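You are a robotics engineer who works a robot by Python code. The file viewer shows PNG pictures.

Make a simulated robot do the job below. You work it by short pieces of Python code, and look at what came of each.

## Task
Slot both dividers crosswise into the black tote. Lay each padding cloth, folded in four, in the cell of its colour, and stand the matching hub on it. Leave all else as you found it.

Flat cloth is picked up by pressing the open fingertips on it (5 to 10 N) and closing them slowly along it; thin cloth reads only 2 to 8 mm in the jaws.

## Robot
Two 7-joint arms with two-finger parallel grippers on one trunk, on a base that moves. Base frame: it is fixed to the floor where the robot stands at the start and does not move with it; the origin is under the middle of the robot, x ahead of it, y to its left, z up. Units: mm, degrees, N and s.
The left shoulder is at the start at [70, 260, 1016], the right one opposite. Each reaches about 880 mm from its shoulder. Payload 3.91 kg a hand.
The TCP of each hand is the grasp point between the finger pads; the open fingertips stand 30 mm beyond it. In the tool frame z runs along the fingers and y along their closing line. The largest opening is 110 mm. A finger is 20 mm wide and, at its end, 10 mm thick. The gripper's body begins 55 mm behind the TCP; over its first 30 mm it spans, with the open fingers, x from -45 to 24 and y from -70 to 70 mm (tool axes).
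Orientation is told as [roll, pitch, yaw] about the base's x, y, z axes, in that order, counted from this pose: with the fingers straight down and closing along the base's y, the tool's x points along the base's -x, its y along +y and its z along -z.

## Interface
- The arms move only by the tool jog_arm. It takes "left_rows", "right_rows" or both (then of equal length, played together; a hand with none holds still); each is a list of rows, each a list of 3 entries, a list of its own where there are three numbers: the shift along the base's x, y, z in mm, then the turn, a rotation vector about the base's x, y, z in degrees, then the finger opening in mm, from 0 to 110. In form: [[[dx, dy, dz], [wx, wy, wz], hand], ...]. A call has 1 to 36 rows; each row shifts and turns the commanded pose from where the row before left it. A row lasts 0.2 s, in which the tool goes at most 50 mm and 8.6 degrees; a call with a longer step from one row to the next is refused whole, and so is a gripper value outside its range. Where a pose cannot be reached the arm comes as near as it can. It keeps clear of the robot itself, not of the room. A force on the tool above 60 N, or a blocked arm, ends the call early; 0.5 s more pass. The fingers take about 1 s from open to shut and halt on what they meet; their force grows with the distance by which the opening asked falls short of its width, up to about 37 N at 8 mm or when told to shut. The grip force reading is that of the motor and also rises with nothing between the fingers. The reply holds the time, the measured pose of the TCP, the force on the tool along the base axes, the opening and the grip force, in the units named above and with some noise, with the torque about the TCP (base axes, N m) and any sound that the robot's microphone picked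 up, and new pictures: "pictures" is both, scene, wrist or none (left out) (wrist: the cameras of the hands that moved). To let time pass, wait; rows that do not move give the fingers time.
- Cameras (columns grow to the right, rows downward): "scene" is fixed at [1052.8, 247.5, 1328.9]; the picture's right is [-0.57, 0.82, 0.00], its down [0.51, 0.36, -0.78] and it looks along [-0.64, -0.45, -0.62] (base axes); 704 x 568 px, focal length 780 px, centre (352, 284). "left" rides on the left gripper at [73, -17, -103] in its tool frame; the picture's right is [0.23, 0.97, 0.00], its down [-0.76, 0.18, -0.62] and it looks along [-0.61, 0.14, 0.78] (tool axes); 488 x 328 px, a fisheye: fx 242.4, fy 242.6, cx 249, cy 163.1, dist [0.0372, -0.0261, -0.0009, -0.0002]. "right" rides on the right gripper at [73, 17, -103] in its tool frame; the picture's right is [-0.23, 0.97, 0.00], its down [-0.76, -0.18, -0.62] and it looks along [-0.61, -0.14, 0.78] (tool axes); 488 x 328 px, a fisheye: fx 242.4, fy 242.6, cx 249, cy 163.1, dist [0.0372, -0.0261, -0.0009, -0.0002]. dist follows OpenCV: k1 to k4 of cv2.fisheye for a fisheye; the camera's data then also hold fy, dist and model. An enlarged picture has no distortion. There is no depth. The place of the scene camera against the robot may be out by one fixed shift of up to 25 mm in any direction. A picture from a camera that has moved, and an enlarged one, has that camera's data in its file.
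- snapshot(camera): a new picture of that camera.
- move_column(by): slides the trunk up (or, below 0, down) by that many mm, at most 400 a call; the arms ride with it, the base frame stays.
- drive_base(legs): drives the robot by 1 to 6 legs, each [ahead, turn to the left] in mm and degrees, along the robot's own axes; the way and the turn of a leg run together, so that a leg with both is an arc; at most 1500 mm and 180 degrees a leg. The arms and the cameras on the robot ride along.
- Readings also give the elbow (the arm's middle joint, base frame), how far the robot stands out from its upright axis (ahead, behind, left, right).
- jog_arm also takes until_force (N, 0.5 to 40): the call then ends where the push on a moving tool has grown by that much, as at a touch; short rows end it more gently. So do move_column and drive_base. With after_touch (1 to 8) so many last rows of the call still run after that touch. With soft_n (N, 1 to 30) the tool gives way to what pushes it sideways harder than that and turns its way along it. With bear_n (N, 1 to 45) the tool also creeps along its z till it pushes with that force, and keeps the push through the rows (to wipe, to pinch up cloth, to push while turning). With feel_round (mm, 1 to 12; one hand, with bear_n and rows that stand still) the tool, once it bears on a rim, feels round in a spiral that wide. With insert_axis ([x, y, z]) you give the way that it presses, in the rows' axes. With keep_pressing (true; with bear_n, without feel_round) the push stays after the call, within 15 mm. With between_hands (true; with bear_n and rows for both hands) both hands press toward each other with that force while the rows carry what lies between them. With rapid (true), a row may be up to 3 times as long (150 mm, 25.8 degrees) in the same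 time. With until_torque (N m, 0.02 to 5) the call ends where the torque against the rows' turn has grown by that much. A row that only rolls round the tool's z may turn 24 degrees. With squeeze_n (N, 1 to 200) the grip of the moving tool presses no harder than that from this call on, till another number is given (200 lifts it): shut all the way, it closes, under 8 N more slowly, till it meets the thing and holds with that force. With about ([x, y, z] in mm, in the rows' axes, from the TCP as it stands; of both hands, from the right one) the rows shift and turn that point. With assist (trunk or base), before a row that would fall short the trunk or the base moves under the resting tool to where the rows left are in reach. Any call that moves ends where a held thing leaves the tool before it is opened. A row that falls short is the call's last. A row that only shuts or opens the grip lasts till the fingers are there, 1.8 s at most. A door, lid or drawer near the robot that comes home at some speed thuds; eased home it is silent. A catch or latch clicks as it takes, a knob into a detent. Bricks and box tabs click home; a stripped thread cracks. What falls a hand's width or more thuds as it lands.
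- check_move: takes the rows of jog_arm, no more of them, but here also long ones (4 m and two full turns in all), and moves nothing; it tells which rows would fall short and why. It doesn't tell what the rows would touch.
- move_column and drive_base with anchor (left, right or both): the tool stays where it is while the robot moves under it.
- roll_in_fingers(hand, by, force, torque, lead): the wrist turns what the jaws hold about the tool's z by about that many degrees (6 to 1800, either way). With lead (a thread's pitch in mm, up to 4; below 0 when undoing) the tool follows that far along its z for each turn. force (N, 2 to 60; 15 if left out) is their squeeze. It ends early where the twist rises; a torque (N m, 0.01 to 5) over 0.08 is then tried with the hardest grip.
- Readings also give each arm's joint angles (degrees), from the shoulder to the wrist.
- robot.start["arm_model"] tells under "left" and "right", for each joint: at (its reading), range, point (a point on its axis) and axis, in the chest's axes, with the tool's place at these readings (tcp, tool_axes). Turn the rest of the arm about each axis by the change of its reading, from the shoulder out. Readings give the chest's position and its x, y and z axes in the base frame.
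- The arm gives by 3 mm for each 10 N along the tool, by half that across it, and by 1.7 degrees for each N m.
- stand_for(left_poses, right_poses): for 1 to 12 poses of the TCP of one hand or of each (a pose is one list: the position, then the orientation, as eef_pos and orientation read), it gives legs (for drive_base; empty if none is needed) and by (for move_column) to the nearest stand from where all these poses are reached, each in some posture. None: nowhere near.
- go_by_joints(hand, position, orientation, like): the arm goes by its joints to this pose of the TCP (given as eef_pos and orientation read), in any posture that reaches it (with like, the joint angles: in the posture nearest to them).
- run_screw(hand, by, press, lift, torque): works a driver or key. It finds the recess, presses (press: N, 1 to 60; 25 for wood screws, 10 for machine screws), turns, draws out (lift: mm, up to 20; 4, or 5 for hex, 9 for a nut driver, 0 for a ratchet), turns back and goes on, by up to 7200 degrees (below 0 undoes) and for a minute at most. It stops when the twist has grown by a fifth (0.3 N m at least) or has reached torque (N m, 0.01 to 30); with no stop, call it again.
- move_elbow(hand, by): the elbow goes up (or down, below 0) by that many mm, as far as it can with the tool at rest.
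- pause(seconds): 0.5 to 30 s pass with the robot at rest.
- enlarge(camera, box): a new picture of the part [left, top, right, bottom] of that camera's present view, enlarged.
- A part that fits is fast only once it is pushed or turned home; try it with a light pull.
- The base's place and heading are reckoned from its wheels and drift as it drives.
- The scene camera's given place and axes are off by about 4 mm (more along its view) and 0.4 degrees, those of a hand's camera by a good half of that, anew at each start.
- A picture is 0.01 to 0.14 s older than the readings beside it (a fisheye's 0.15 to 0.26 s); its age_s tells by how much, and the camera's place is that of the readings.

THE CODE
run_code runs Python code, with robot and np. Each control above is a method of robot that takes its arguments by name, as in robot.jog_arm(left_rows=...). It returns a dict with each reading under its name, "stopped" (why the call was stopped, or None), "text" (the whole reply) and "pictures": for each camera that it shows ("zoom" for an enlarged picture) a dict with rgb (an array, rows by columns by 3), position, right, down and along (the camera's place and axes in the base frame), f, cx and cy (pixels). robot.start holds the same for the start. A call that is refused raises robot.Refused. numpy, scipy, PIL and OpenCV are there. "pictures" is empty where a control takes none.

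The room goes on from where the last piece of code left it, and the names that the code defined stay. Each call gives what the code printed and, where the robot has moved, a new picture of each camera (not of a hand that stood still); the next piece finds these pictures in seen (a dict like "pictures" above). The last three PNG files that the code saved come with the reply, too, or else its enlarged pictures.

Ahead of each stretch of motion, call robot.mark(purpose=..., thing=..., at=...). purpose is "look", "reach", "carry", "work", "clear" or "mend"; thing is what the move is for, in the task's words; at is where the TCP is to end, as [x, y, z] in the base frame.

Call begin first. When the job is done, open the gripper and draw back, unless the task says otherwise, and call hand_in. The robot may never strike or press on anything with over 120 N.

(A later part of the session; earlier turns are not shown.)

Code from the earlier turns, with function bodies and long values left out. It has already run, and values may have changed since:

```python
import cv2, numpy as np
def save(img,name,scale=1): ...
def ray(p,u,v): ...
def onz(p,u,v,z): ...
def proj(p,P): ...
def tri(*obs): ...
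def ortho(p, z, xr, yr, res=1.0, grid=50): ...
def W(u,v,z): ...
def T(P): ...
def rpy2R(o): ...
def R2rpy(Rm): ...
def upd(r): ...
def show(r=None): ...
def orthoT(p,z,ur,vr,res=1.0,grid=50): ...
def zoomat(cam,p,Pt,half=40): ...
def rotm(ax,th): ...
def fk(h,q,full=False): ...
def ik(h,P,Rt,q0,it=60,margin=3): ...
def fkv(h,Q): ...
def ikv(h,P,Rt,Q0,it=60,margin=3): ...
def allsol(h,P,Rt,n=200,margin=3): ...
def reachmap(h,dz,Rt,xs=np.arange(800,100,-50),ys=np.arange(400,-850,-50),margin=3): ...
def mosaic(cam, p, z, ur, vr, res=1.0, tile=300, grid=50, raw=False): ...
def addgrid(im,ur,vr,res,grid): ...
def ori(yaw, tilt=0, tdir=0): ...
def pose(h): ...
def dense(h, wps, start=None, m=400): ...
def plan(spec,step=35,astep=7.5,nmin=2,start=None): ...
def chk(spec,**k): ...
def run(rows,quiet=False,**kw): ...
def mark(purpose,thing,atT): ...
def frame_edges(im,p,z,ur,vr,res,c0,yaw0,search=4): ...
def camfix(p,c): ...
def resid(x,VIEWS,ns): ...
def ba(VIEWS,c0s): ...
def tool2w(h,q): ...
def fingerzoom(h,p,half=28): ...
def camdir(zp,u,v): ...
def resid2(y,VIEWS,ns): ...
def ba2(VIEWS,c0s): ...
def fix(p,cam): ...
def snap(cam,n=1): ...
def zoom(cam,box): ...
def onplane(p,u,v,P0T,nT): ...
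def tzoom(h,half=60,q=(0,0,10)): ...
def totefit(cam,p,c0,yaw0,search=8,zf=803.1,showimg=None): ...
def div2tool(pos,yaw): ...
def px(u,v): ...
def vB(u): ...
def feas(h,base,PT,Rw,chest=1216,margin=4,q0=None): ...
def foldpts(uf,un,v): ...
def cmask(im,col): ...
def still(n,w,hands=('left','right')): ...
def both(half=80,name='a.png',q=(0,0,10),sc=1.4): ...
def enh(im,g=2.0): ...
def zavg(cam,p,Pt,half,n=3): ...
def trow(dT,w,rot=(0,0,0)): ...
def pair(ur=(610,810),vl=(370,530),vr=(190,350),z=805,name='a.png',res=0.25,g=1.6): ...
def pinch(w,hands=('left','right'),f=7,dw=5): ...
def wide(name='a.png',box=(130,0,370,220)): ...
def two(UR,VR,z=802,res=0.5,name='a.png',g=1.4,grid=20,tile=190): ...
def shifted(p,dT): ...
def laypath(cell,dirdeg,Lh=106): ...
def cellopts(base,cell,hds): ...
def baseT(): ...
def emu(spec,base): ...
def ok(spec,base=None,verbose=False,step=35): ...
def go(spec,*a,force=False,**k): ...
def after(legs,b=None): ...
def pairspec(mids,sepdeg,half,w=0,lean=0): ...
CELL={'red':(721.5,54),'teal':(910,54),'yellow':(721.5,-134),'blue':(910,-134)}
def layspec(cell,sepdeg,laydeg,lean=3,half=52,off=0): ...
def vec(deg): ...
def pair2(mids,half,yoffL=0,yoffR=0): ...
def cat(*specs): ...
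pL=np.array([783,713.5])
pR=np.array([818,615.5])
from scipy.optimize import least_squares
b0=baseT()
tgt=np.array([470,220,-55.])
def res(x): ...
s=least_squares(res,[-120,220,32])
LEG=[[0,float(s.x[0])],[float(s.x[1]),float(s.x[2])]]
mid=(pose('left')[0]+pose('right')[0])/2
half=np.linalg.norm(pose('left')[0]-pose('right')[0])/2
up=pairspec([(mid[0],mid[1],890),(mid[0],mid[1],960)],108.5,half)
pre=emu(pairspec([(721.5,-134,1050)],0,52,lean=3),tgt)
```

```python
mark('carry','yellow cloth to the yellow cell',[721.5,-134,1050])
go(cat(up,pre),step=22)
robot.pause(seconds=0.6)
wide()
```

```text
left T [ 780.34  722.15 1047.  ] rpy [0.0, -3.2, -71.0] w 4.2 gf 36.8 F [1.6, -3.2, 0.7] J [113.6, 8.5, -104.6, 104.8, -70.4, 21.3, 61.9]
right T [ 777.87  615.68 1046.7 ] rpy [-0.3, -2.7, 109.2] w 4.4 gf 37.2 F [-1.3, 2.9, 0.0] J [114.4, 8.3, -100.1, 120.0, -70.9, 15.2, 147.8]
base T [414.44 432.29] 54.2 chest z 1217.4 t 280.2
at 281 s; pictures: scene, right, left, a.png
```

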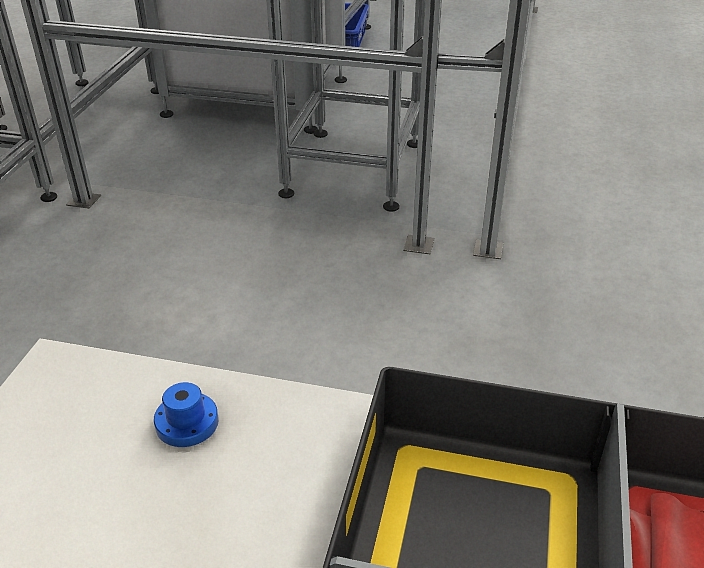

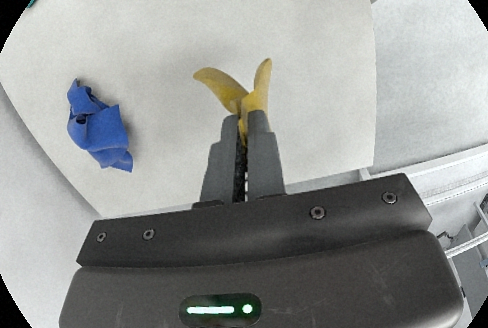

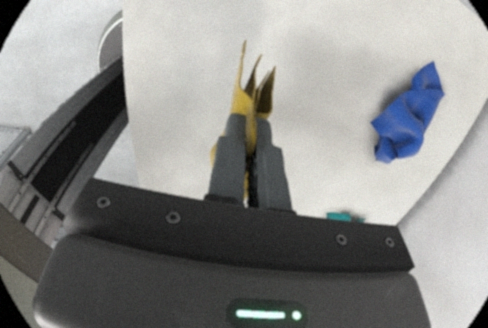

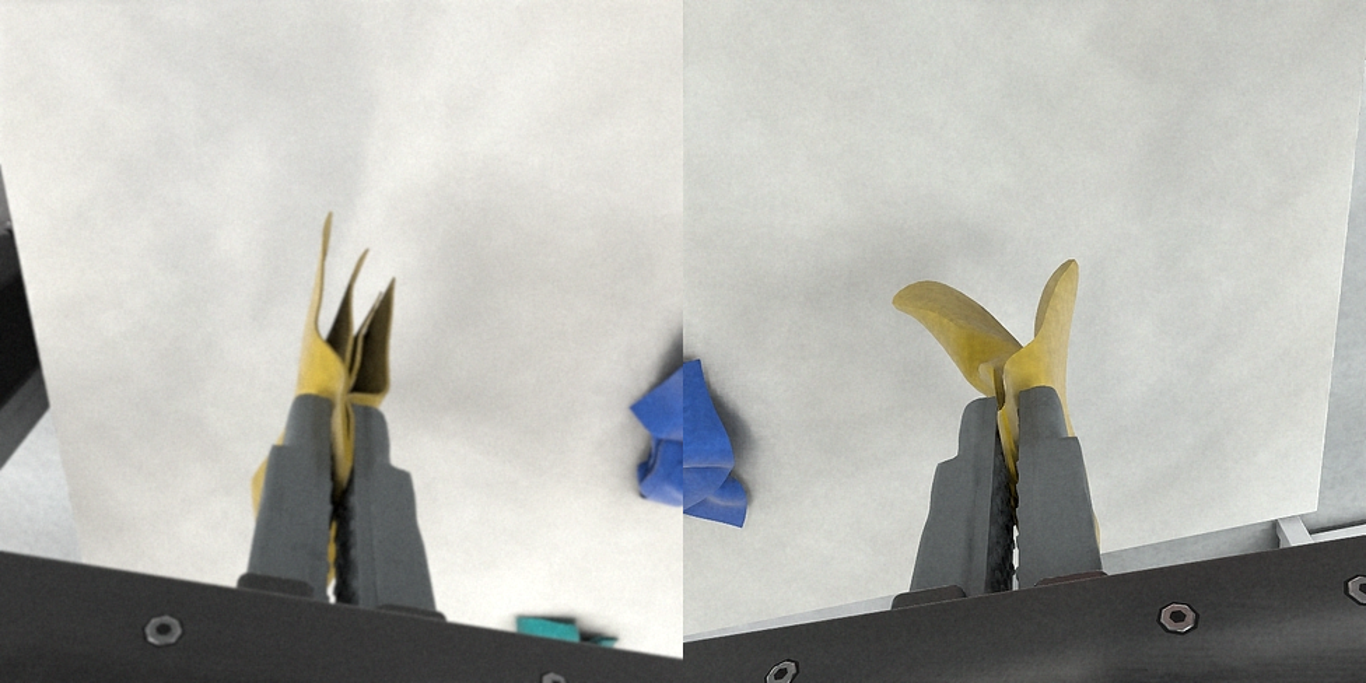

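```python
mark('carry','yellow cloth to the yellow cell',[721.5,-134,1050])
r=robot.drive_base(legs=LEG); upd(r); show(r); print(r['stopped'])
robot.pause(seconds=0.6)
two((590,1040),(-260,180),z=803,res=0.9)
```

```text
left T [ 767.53 -144.71 1046.1 ] rpy [-0.3, -3.2, -159.2] w 4.2 gf 37.1 F [-0.7, -1.1, 0.2] J [113.5, 8.4, -104.6, 104.6, -70.6, 21.5, 61.7]
right T [ 660.59 -146.14 1046.  ] rpy [-0.2, -2.6, 20.5] w 4.2 gf 36.7 F [0.9, 0.4, 0.3] J [114.2, 8.4, -100.0, 120.0, -71.0, 15.2, 148.2]
base T [463.1  212.65] -33.6 chest z 1217.4 t 289.8
None
at 291 s; pictures: scene, right, left, a.png
```

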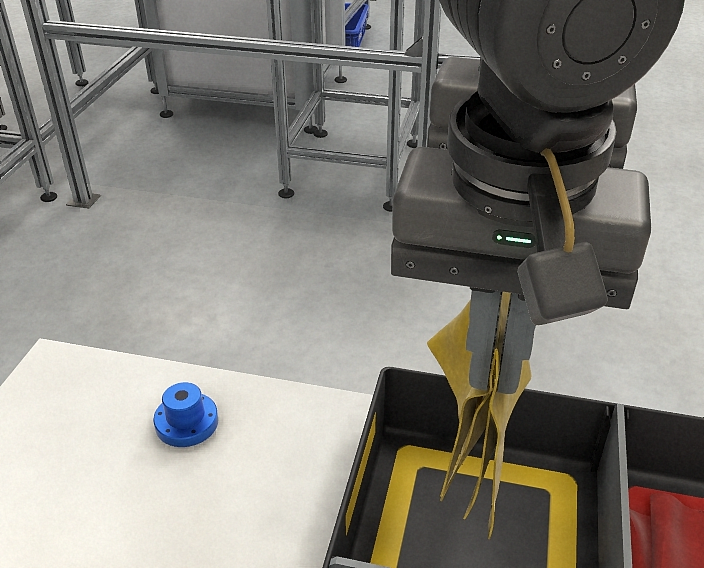

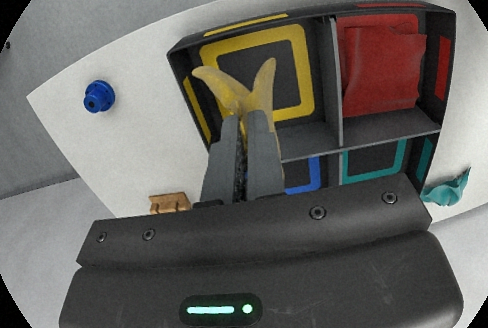

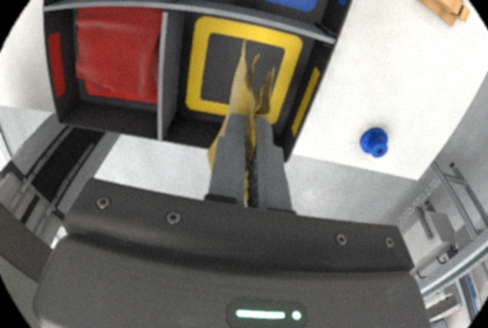

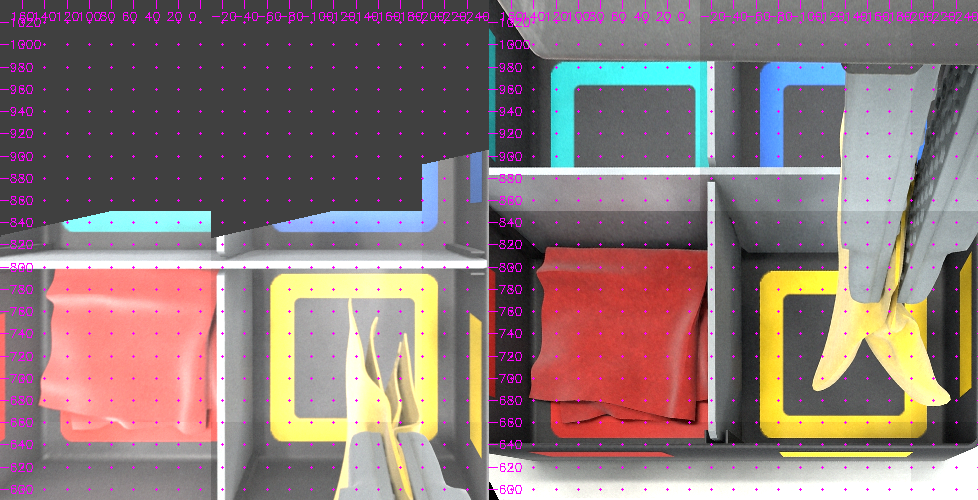

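```python
pl=snap('left');pr=snap('right');ps=snap('scene')
a,_=totefit('left',pl,(815,-40),0,search=8)
b,_=totefit('right',pr,(819,-40),0,search=8)
za=zoom('left',(170,10,330,170)); zb=zoom('right',(160,20,320,180)); zs=zoom('scene',(380,270,600,560))
print(za['rgb'].shape,zb['rgb'].shape,zs['rgb'].shape)
save(np.hstack([za['rgb'],zb['rgb']]),'a.png',1.4); save(zs['rgb'],'b.png',1.2)
```

```text
left tote [812.99 -44.38  -0.25] n 107 med 0.3666742818369073
right tote [815.3  -44.41  -0.07] n 114 med 0.32447877683299
(488, 488, 3) (488, 488, 3) (568, 704, 3)
at 291 s; pictures: a.png, b.png
```

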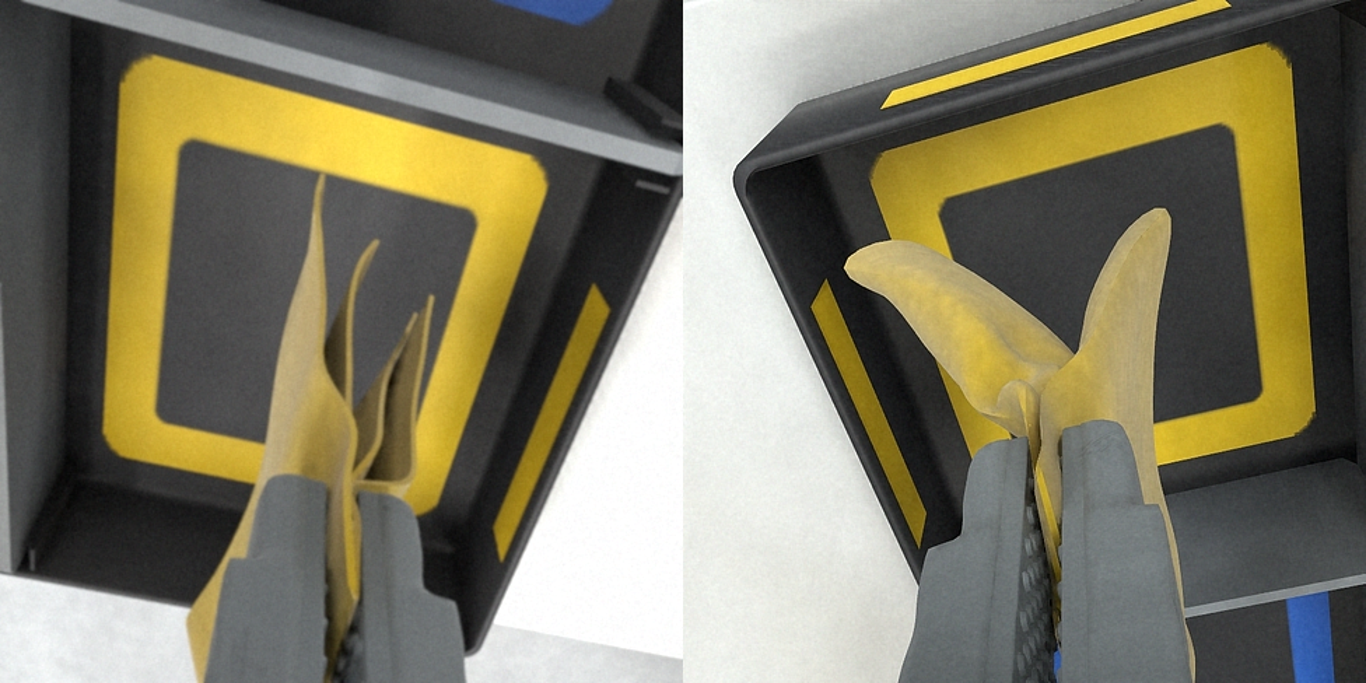

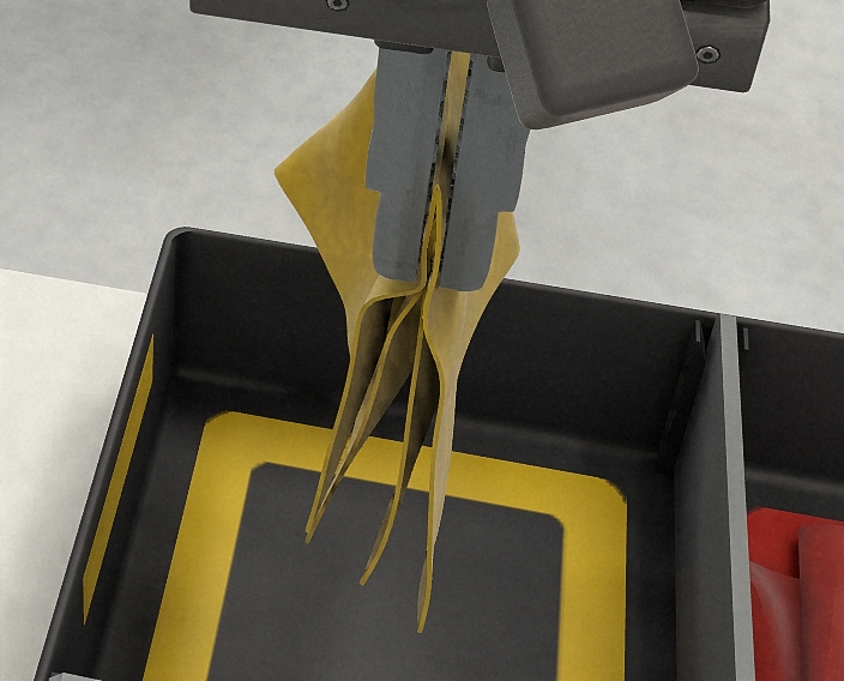

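```python
SH=np.array([814.2-815.7,-44.4+40,0])
def shifted(p,sh):
    q=dict(p); q['position']=np.array(p['position'])+W(*sh)-W(0,0,0); return q
zs2=shifted(zs,SH)
for l,s_ in (((321,175),(420,631)),((376,241),(364,583)),((430,295),(308,542))):
    print(tri((za,l[0]/1.4,l[1]/1.4),(zs2,s_[0]/1.2,s_[1]/1.2)))
for l,s_ in (((162,265),(275,173)),((477,209),(520,248))):
    print(tri((zb,l[0]/1.4,l[1]/1.4),(zs2,s_[0]/1.2,s_[1]/1.2)))
```

```text
(array([796.84, 165.87, 943.07]), [array([22.1,  9. ]), array([23.7,  7.9])])
(array([791.49, 147.92, 939.94]), [array([20. , 10.5]), array([22.3, 10.4])])
(array([787.48, 129.59, 936.3 ]), [array([17.7, 11.9]), array([20.3, 12.6])])
(array([670.33,  50.7 , 934.09]), [array([-20.4,   4. ]), array([16.6,  7.9])])
(array([649.31, 124.49, 929.05]), [array([-16.2,   3.4]), array([14.9,  2.3])])
at 291 s; pictures: none, as the robot has not moved
```

```python
c,_=totefit('scene',ps,(815,-40),0,search=12,showimg='a.png')
SH=np.array([814.2-c[0],-44.4-c[1],0]); print(SH)
zs2=shifted(zs,SH)
for l,s_ in (((321,175),(420,631)),((376,241),(364,583)),((430,295),(308,542))):
    X,e=tri((za,l[0]/1.4,l[1]/1.4),(zs2,s_[0]/1.2,s_[1]/1.2)); print(T(X),e)
for l,s_ in (((162,265),(275,173)),((477,209),(520,248))):
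    X,e=tri((zb,l[0]/1.4,l[1]/1.4),(zs2,s_[0]/1.2,s_[1]/1.2)); print(T(X),e)
```

```text
scene tote [836.75 -65.54  -6.09] n 5 med 0.15452261444475823
[-22.55  21.14   0.  ]
[ 814.96 -127.01  994.64] [array([-19.7,  -8.1]), array([-17.6,  -5.8])]
[ 808.97 -138.55  999.22] [array([-13.7,  -7.3]), array([-12.3,  -5.7])]
[ 803.76 -150.06 1002.21] [array([-7.7, -5.3]), array([-7. , -4.3])]
[ 637.15 -182.45  953.26] [array([12.8, -2.4]), array([-9.5, -4.6])]
[ 645.19 -111.44  944.88] [array([23.3, -4.8]), array([-20.1,  -3.1])]
at 291 s; pictures: a.png
```

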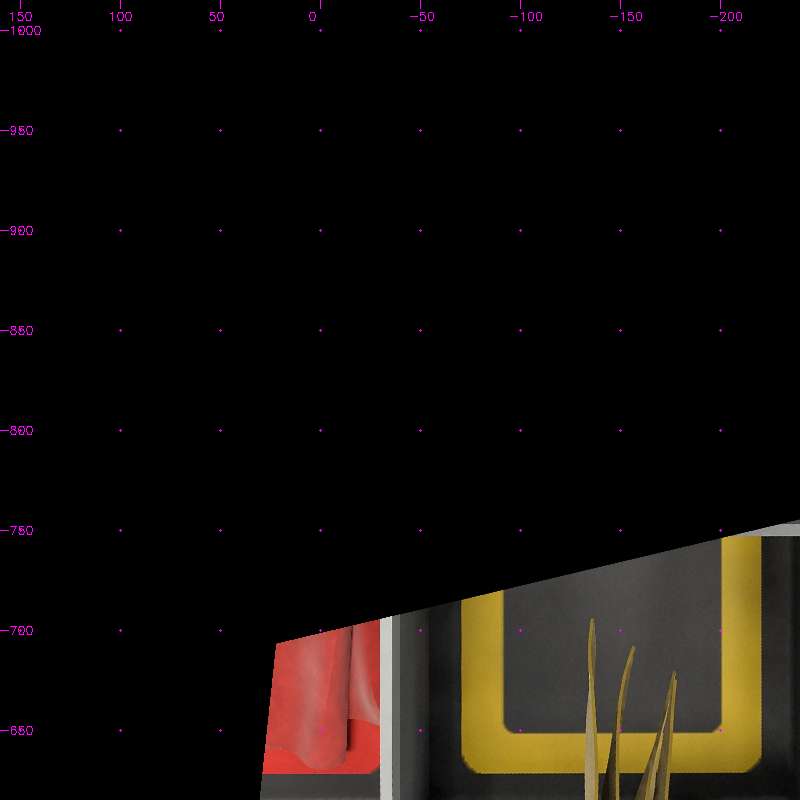

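```python
SH=np.array([16.4,7.1,0])
zs2=shifted(zs,SH)
for l,s_ in (((321,175),(420,631)),((376,241),(364,583)),((430,295),(308,542))):
    X,e=tri((za,l[0]/1.4,l[1]/1.4),(zs2,s_[0]/1.2,s_[1]/1.2)); print(T(X),e)
for l,s_ in (((162,265),(275,173)),((477,209),(520,248))):
    X,e=tri((zb,l[0]/1.4,l[1]/1.4),(zs2,s_[0]/1.2,s_[1]/1.2)); print(T(X),e)
print(pose('left')[0],pose('right')[0])
```

```text
[ 795.13 -132.9   908.85] [array([0.4, 0.1]), array([0.5, 0.2])]
[ 783.43 -149.35  908.41] [array([-0.7, -0.5]), array([-0.8, -0.4])]
[ 773.84 -166.23  908.69] [array([-1.6, -1.2]), array([-1.9, -1.2])]
[ 645.4  -195.98  923.49] [array([-0.2,  0.1]), array([0.3, 0.1])]
[ 653.91 -116.78  916.07] [array([ 2.2, -0.4]), array([-1.8, -0.3])]
[ 767.53 -144.71 1046.1 ] [ 660.59 -146.14 1046.  ]
at 291 s; pictures: none, as the robot has not moved
```

```python
def layspec2(cell,sepdeg,laydeg,pts,lean=3,half=51,off=0):
    d=vec(laydeg);sv=vec(sepdeg);out={'right':[],'left':[]}
    for s,z,ph,w in pts:
        m=np.r_[cell,0]+d*(s-91.5)+sv*off+[0,0,z]
        sp=pairspec([tuple(m)],sepdeg,half,w=w,lean=lean)
        Rt=rotm(np.cross([0,0,1.],d),np.radians(ph))
        for h in out:
            p,R,ww=sp[h][0]; R2=Rt@R; tip=p+30*R[:,2]
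            out[h].append((tip-30*R2[:,2],R2,ww))
    return out
cy=np.array([720.1,-138.4])
P1=[(72,1015,0,0),(64,992,0,0),(36,965,6,0),(18,947,14,0),(33,940,15,0),(56,921,15,0),(87,888,10,0),(114,859,3,0),(123,848,0,0)]
P2=[(134,850,0,22),(146,854,0,24),(147,875,0,24)]
L1=layspec2(cy,0,90,P1,off=-5.5);L2=layspec2(cy,0,90,P2,off=-5.5)
print([ (np.round(w[0]),np.round(w[1][:,2],2)) for w in L1['right']])
print(ok(cat(L1,L2),verbose=True))
```

```text
[(array([ 662., -158., 1015.]), array([ 0.05,  0.02, -1.  ])), (array([ 662., -166.,  992.]), array([ 0.05,  0.02, -1.  ])), (array([ 662., -191.,  965.]), array([ 0.05, -0.09, -1.  ])), (array([ 662., -205.,  946.]), array([ 0.05, -0.22, -0.97])), (array([ 662., -189.,  939.]), array([ 0.05, -0.24, -0.97])), (array([ 662., -166.,  920.]), array([ 0.05, -0.24, -0.97])), (array([ 662., -138.,  888.]), array([ 0.05, -0.15, -0.99])), (array([ 662., -114.,  859.]), array([ 0.05, -0.03, -1.  ])), (array([ 662., -107.,  848.]), array([ 0.05,  0.02, -1.  ]))]
True
at 291 s; pictures: scene
```

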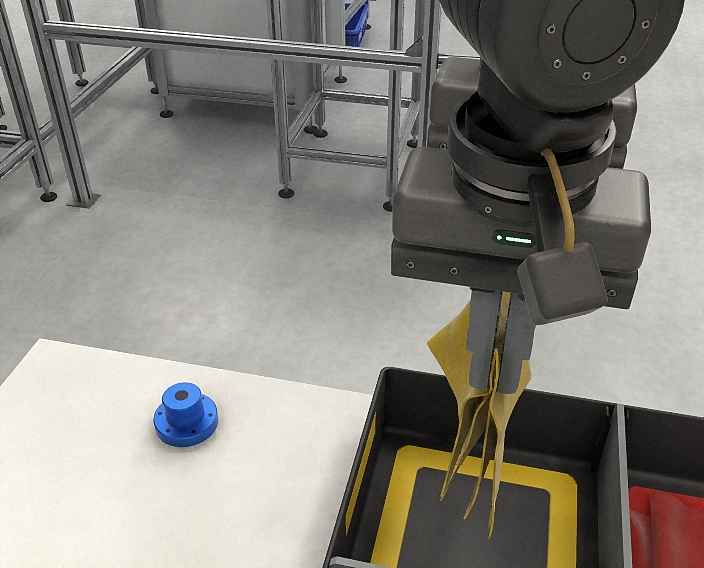

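```python
RB=rotm([0,0,1],np.radians(21.6))
def layspec2(cell,sepdeg,laydeg,pts,lean=3,half=51,off=0):
    d=vec(laydeg);sv=vec(sepdeg);out={'right':[],'left':[]}
    for s,z,ph,w in pts:
        m=np.r_[cell,0]+d*(s-91.5)+sv*off+[0,0,z]
        sp=pairspec([tuple(m)],sepdeg,half,w=w,lean=lean)
        Rt=rotm(RB@np.cross([0,0,1.],d),np.radians(ph))
        for h in out:
            p,R,ww=sp[h][0]; R2=Rt@R; tip=p+30*RB.T@R[:,2]
            out[h].append((tip-30*RB.T@R2[:,2],R2,ww))
    return out
L1=layspec2(cy,0,90,P1,off=-5.5);L2=layspec2(cy,0,90,P2,off=-5.5)
print([ (np.round(w[0]),np.round(RB.T@w[1][:,2],2)) for w in L1['right']])
assert ok(cat(L1,L2),verbose=True)
mark('carry','yellow cloth into the yellow cell',L1['right'][-1][0])
go({h:v[:6] for h,v in L1.items()},step=14)
robot.pause(seconds=0.5)
za=zoom('left',(140,0,360,220)); zb=zoom('right',(130,0,350,220)); zs=zoom('scene',(330,330,640,568))
save(np.hstack([za['rgb'],zb['rgb']]),'a.png',1.4); save(zs['rgb'],'b.png',1.2)
```

```text
[(array([ 662., -158., 1015.]), array([ 0.05, -0.  , -1.  ])), (array([ 662., -166.,  992.]), array([ 0.05, -0.  , -1.  ])), (array([ 662., -191.,  965.]), array([ 0.05, -0.1 , -0.99])), (array([ 662., -205.,  946.]), array([ 0.05, -0.24, -0.97])), (array([ 662., -189.,  939.]), array([ 0.05, -0.26, -0.96])), (array([ 662., -166.,  920.]), array([ 0.05, -0.26, -0.96])), (array([ 662., -138.,  888.]), array([ 0.05, -0.17, -0.98])), (array([ 662., -114.,  859.]), array([ 0.05, -0.05, -1.  ])), (array([ 662., -107.,  848.]), array([ 0.05, -0.  , -1.  ]))]
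left T [ 766.45 -165.9   920.2 ] rpy [15.0, -2.8, -159.3] w 4.2 gf 36.2 F [0.3, -0.7, 0.4] J [99.5, 10.1, -112.4, 109.4, -58.0, -9.9, 62.2]
right T [ 661.31 -165.79  920.3 ] rpy [-14.9, -3.2, 22.3] w 4.2 gf 36.8 F [0.2, 0.0, -0.2] J [104.5, -3.1, -116.7, 118.7, -71.0, -9.3, 153.6]
base T [463.01 212.69] -33.6 chest z 1217.2 t 293.6
at 294 s; pictures: scene, right, left, a.png, b.png
```

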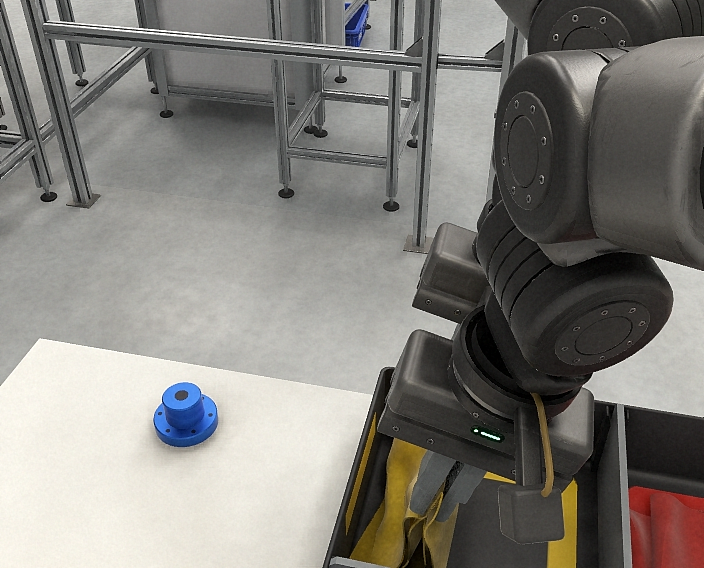

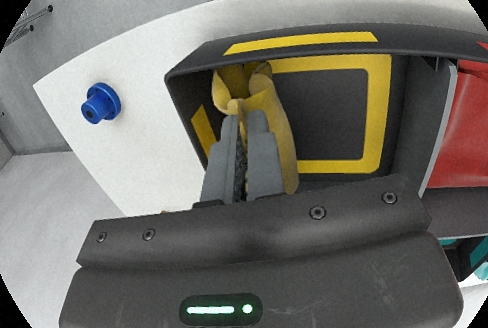

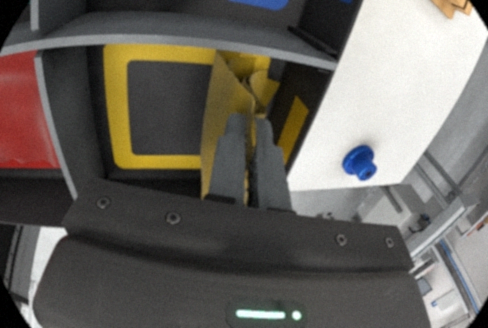

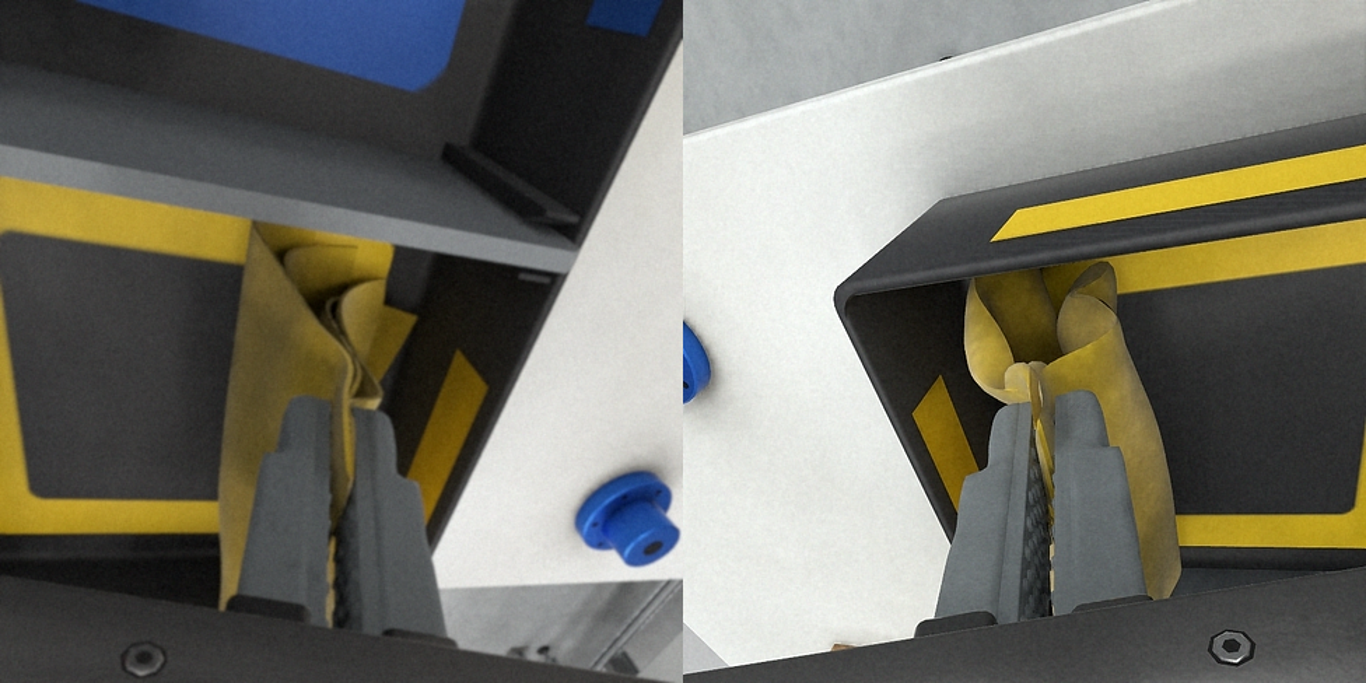

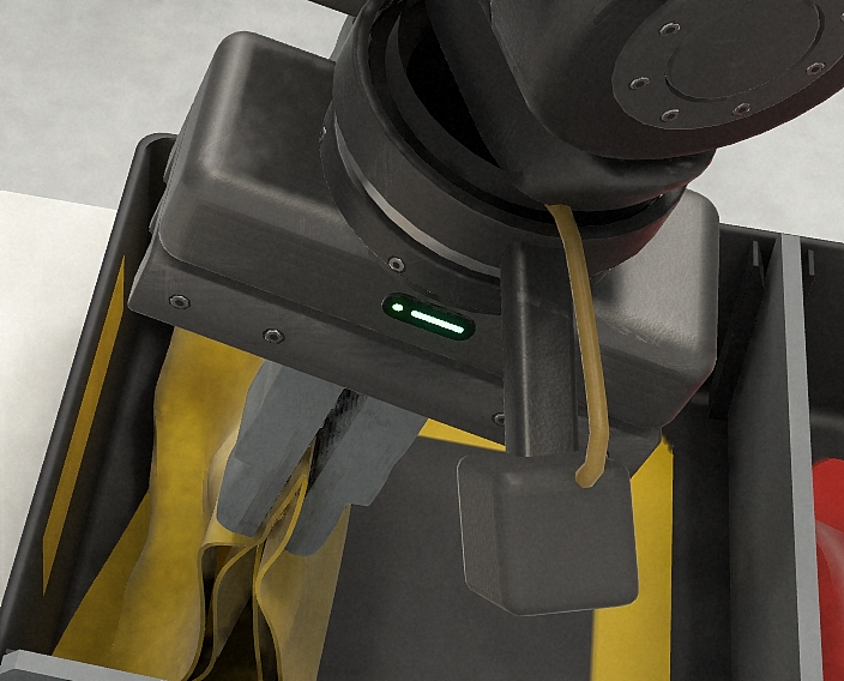

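```python
go({h:v[6:] for h,v in L1.items()},step=14,quiet=True)
mark('clear','yellow cloth',L2['right'][-1][0])
go(L2,step=6,quiet=True)
go(layspec2(cy,0,90,[(147,990,0,40)],off=-5.5))
robot.pause(seconds=0.6)
two((610,830),(-250,-30),z=808,res=0.4)
```

```text
left T [766.94 -83.17 989.9 ] rpy [-0.3, -3.1, -158.4] w 39.5 gf 0.1 F [0.1, -0.7, -0.1] J [108.7, 13.0, -106.9, 119.8, -67.3, 11.0, 71.7]
right T [662.11 -83.07 990.3 ] rpy [-0.1, -3.2, 21.8] w 39.8 gf 0.1 F [0.1, 0.1, 0.0] J [109.9, -0.7, -103.1, 124.7, -66.8, 5.9, 159.3]
base T [463.01 212.69] -33.6 chest z 1216.5 t 299.7
at 300 s; pictures: scene, right, left, a.png
```

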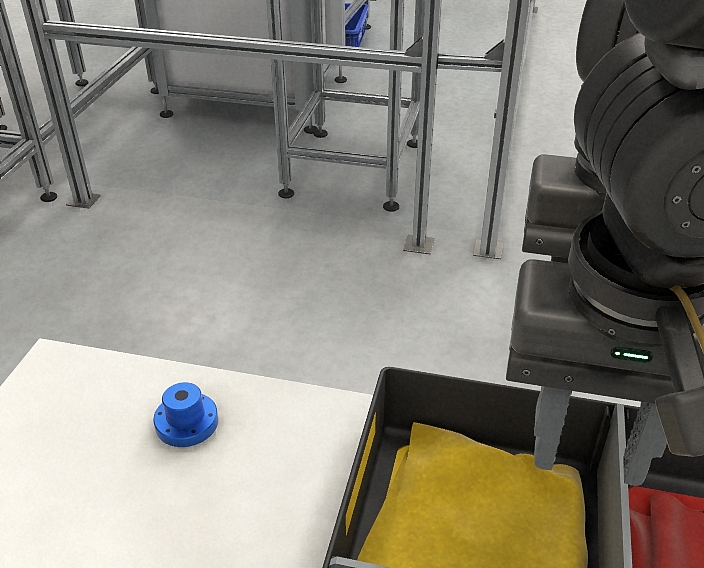

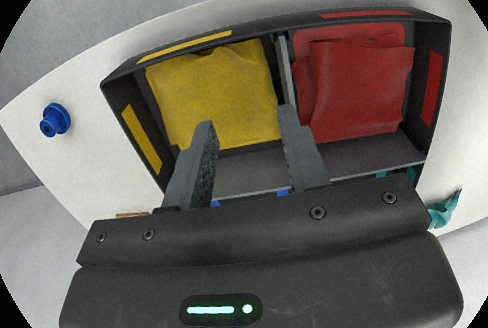

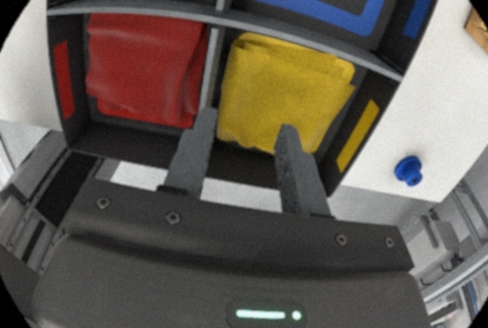

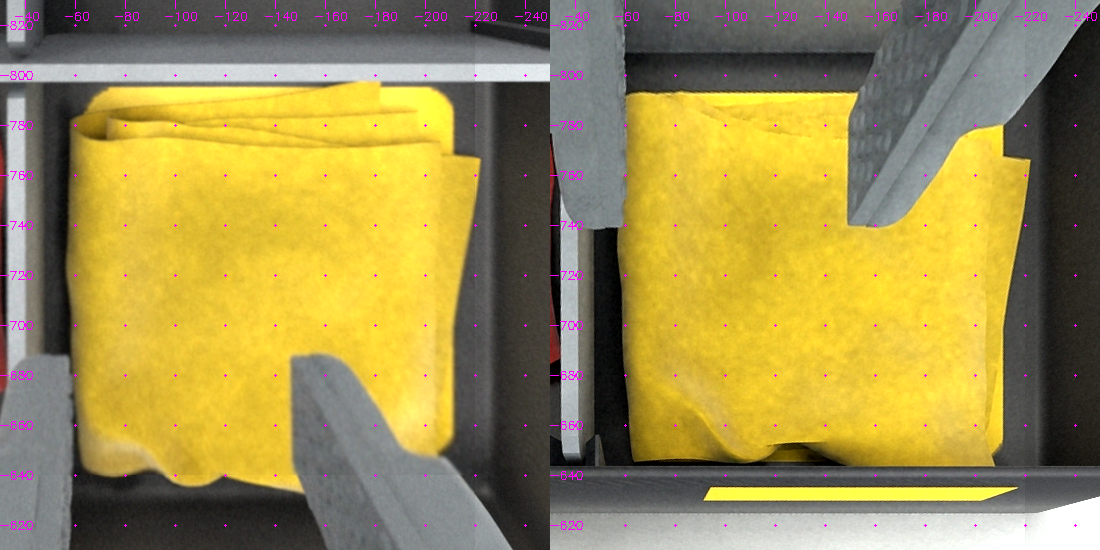

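```python
mark('reach','teal cloth',[1060,290,980])
r=robot.drive_base(legs=[[0,75]]); upd(r); show(r); print(r['stopped'])
spec={'right':[(np.array([1055,280,975]),ori(110),40)],'left':[(np.array([1020,400,975]),ori(250),40)]}
print(ok(spec,verbose=True))
```

```text
left T [832.29 427.43 989.9 ] rpy [-0.3, -3.1, -83.7] w 39.5 gf 0.0 F [0.2, -0.3, 0.3] J [108.7, 13.1, -106.9, 119.8, -67.3, 10.9, 71.6]
right T [804.42 326.61 989.9 ] rpy [-0.1, -3.3, 96.5] w 39.8 gf 0.1 F [-0.1, -0.2, 0.1] J [109.8, -0.8, -103.1, 124.6, -66.8, 5.8, 159.2]
base T [465.22 212.57] 40.6 chest z 1216.5 t 303.9
None
True
at 304 s; pictures: scene, right, left
```

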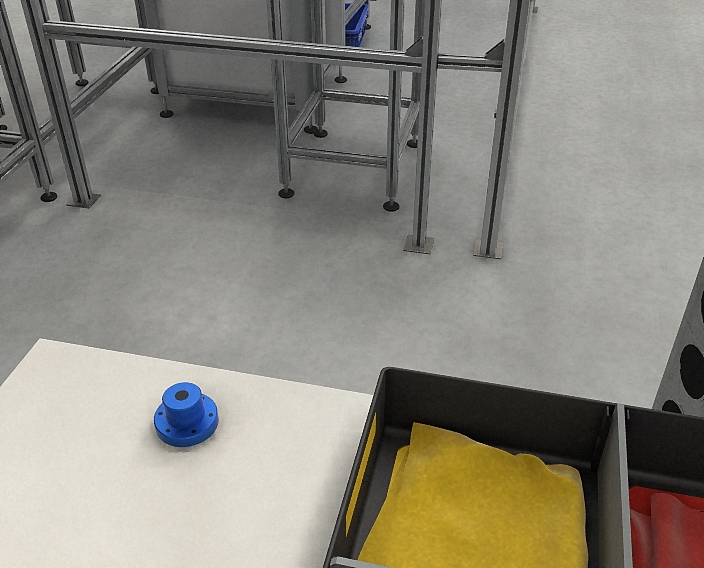

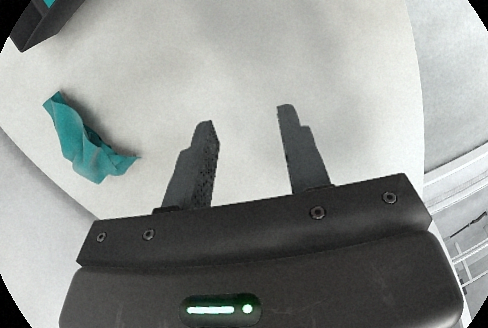

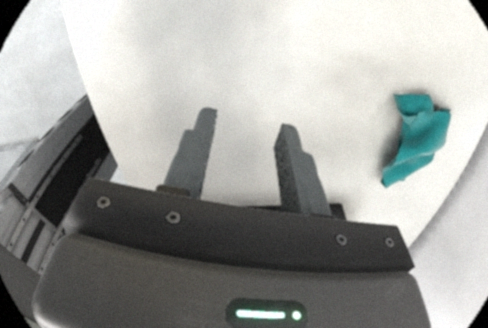

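```python
robot.pause(seconds=0.5)
pl=snap('left');pr=snap('right')
za=zavg('left',pl,np.array([1095,300,815]),65); zb=zavg('right',pr,np.array([1095,300,815]),65)
save(np.hstack([enh(za['rgb']),enh(zb['rgb'])]),'a.png',1.6)
```

```text
at 304 s; pictures: scene, a.png
```

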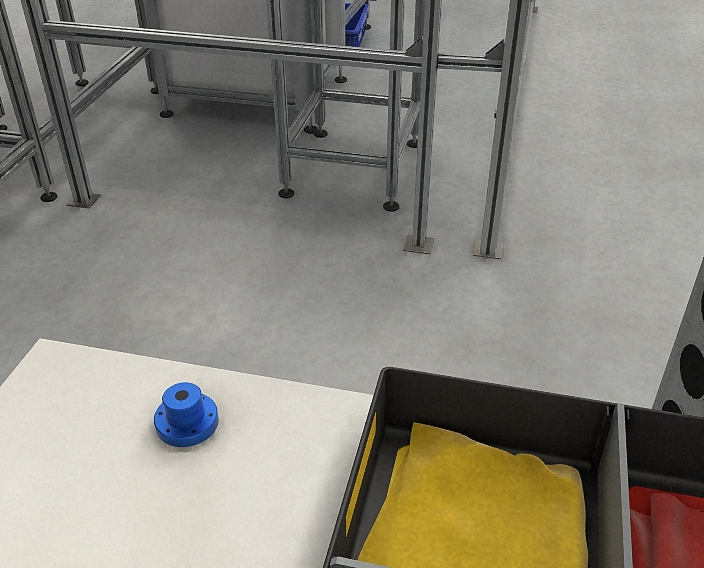

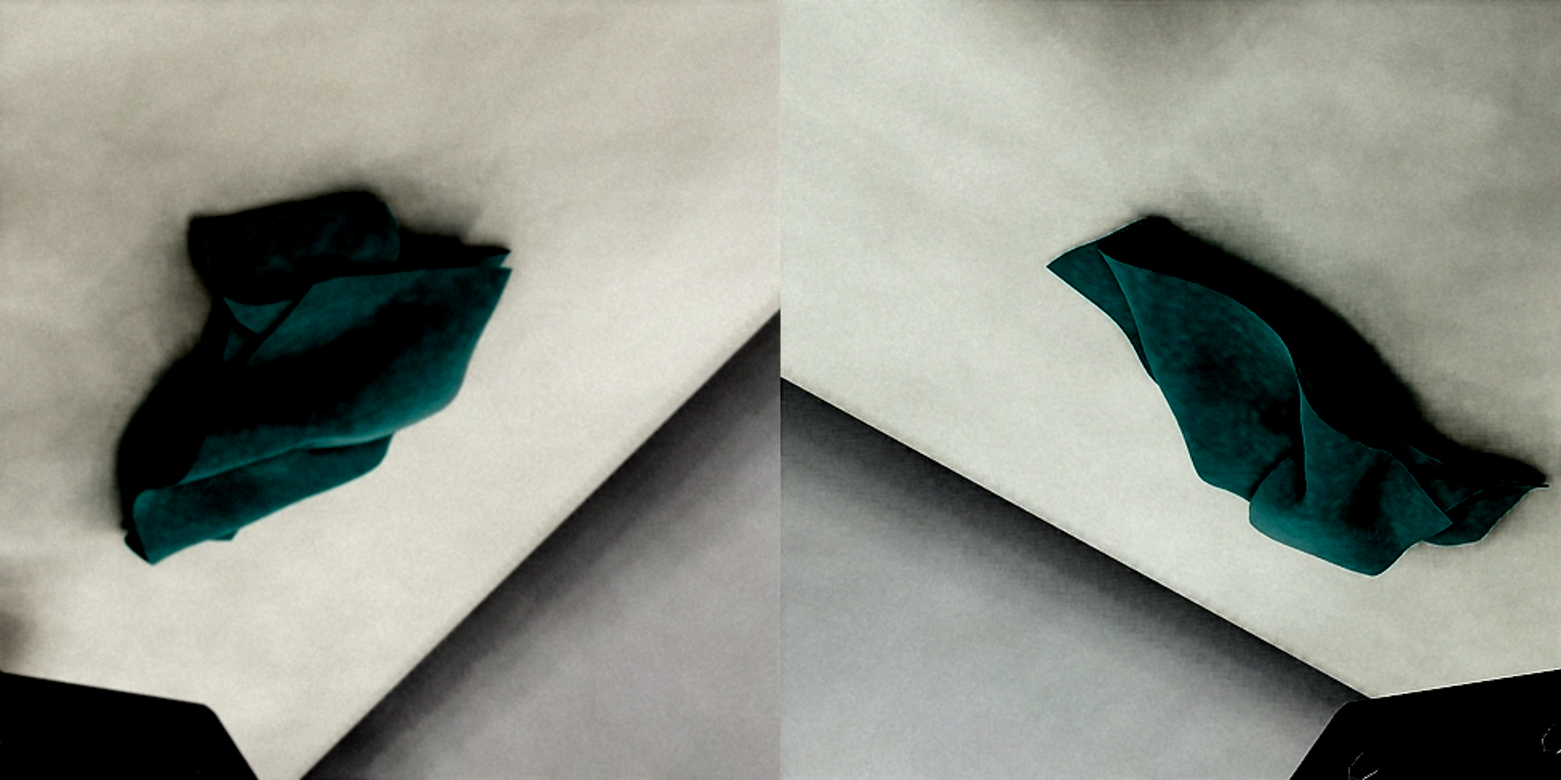

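```python
def gam(im,g=0.6,k=1.25):
    return np.clip(255*(im.astype(float)*k/255)**g,0,255).astype(np.uint8)
def tealview(im,ch=1,lo=2,hi=98):
    f=im.astype(float); m=(np.abs(f[...,1]-f[...,0])+np.abs(f[...,2]-f[...,0]))>25
    if m.sum()<50: return im
    g=f.sum(2); a,b=np.percentile(g[m],[0.5,99.5])
    y=np.clip((g-a*0.7)/(b*1.1-a*0.7),0,1)**0.8
    out=f/np.maximum(g,1)[...,None]*3; out=(0.5*out+0.5)*y[...,None]*220
    return np.clip(out,0,255).astype(np.uint8)
za=zavg('left',pl,np.array([1095,300,815]),42,4); zb=zavg('right',pr,np.array([1095,300,815]),52,4)
save(np.hstack([tealview(za['rgb']),tealview(zb['rgb'])]),'a.png',1.6)
```

```text
at 304 s; pictures: a.png
```

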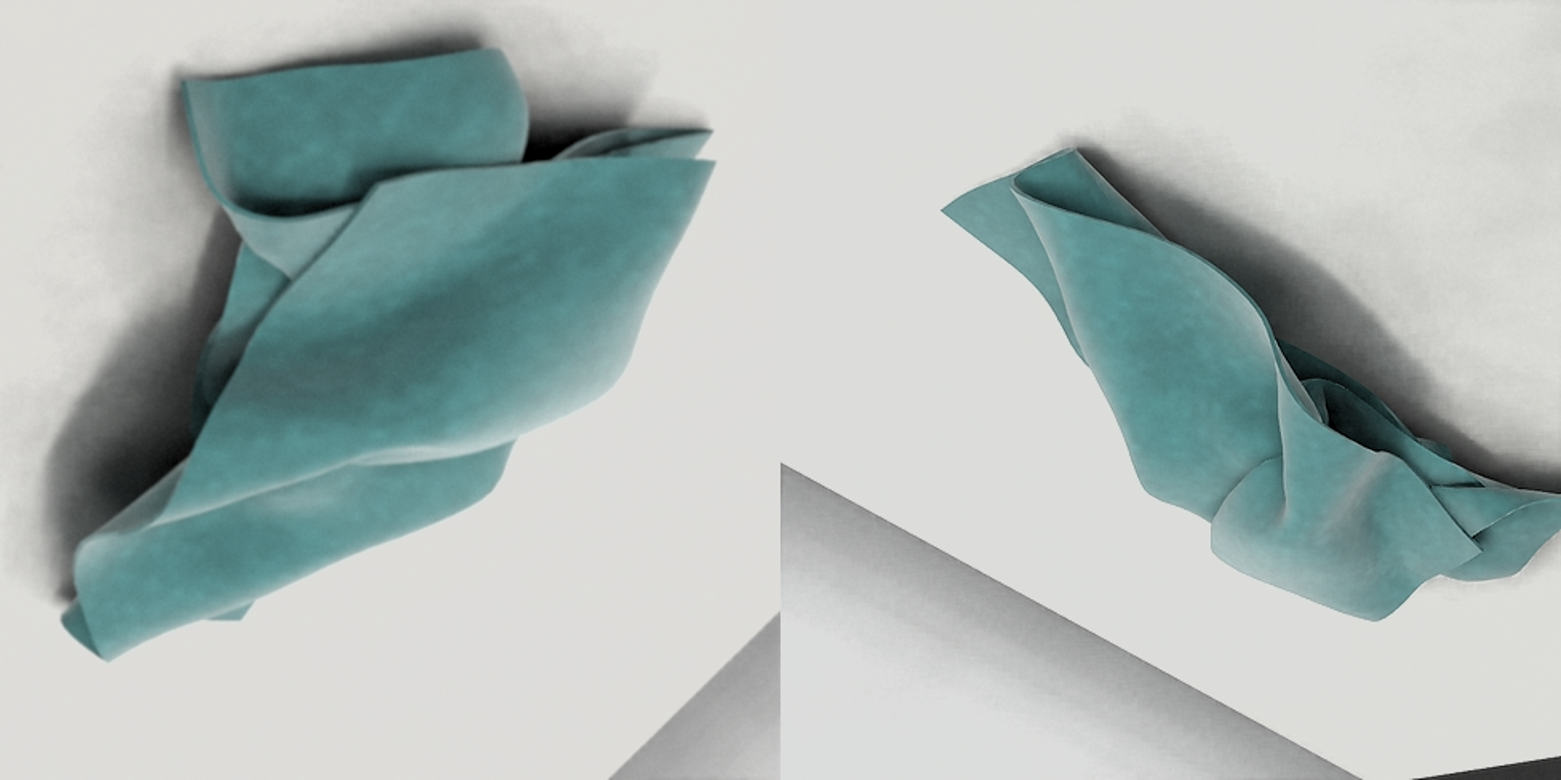

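```python
def t2(l,r,sc=1.6,a=None,b=None):
    X,e=tri((a or za,l[0]/sc,l[1]/sc),(b or zb,(r[0]-488*sc)/sc,r[1]/sc)); return np.round(T(X),1),e
for n,l,r in (('B',(715,162),(1482,551)),('D',(243,620),(941,210)),('k',(380,183),(1385,452)),('loop',(107,660),(1012,185)),('loop2',(62,620),(1075,150))):
    print(n,t2(l,r))
zc=zavg('right',pr,np.array([1080,370,820]),26,4); zd=zavg('left',pl,np.array([1090,370,820]),26,4)
save(np.hstack([tealview(zd['rgb']),tealview(zc['rgb'])]),'a.png',1.6)
print(T(za['position']),T(zb['position']))
```

```text
B (array([1105.2,  381.7,  823.6]), [array([-81.8, -21.8]), array([-28.2,  25.9])])
D (array([1123.4,  207.8,  801.6]), [array([0.7, 0.5]), array([ 0.7, -0.3])])
k (array([1117.1,  340.9,  772.1]), [array([5.8, 2.9]), array([ 3.6, -1.9])])
loop (array([1067.1,  217.3,  826.5]), [array([1.2, 0.9]), array([ 1.5, -0.6])])
loop2 (array([1060.6,  217.5,  809.7]), [array([0.1, 0.1]), array([-0.,  0.])])
[ 838.15  510.84 1089.13] [ 765.71  254.7  1089.28]
at 304 s; pictures: a.png
```

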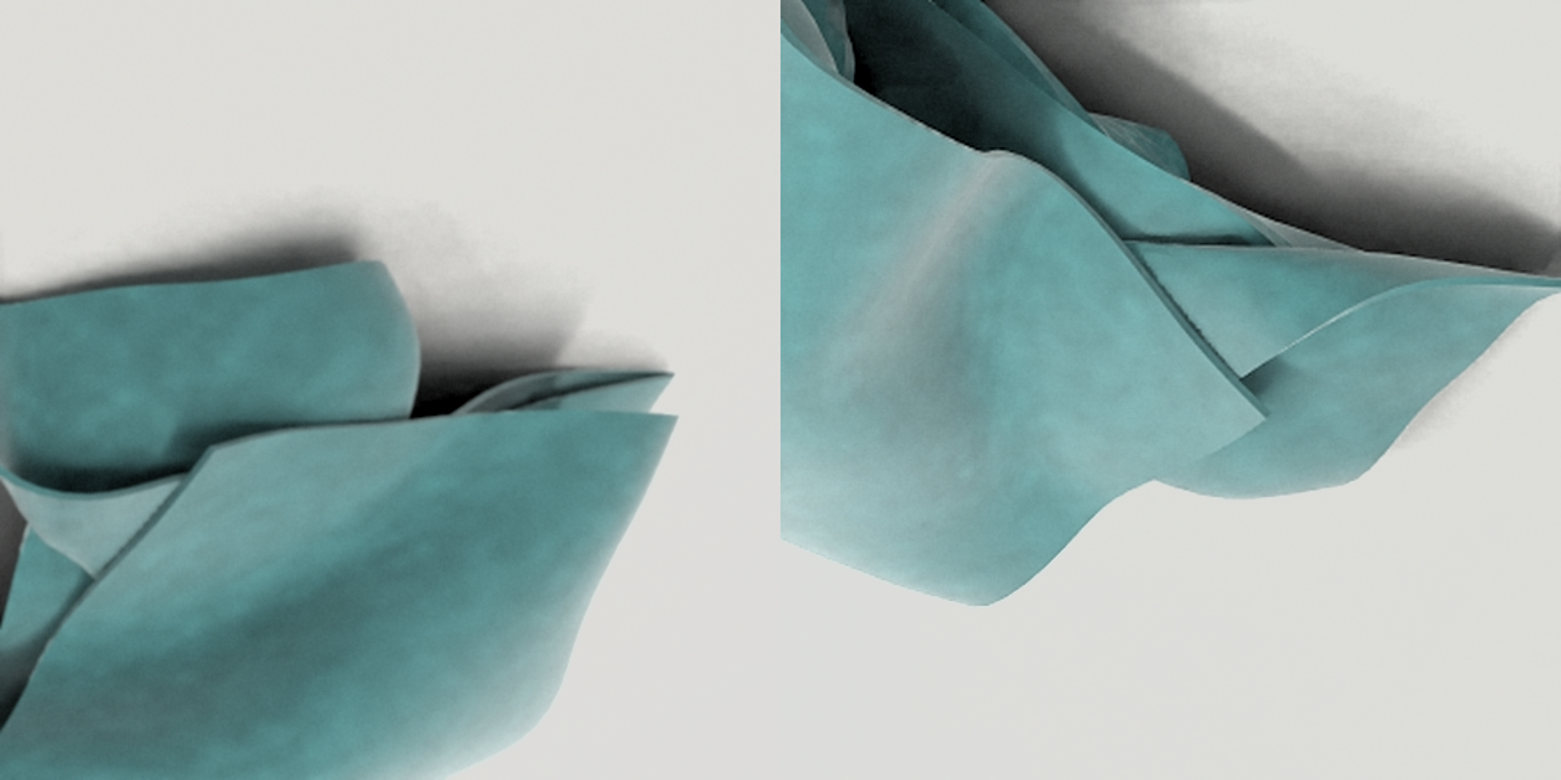

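```python
for n,l,r in (('E',(380,183),(1482,551)),('Bfold',(715,162),(1380,619)),('Cfold',(712,131),(1515,572)),('A',(186,80),(1572,493)),('ridge',(190,460),(1280,345)),('x',(620,372),(1214,553)),('y',(492,490),(1145,492))):
    print(n,t2(l,r))
ze=zavg('right',pr,np.array([1050,380,820]),22,4); zf=zavg('left',pl,np.array([1050,370,820]),22,4)
save(np.hstack([tealview(zf['rgb']),tealview(ze['rgb'])]),'a.png',1.6)
```

```text
E (array([1065.2,  372.2,  828.9]), [array([1.6, 0.8]), array([ 0.8, -0.4])])
Bfold (array([1127.6,  377.5,  831.7]), [array([-2.6, -1.1]), array([-1.3,  0.9])])
Cfold (array([1093.4,  391.8,  830.9]), [array([-81.4, -21.3]), array([-27.1,  25.1])])
A (array([1039.5,  381. ,  798.5]), [array([12. ,  5.8]), array([ 7. , -3.6])])
ridge (array([1067.5,  284.5,  813.7]), [array([-3.2, -1.8]), array([-2.8,  1.5])])
x (array([1140.7,  324.9,  835.1]), [array([3. , 1.7]), array([ 1.8, -1.1])])
y (array([1122.9,  295.6,  842.5]), [array([2. , 1.2]), array([ 1.4, -0.8])])
at 304 s; pictures: a.png
```

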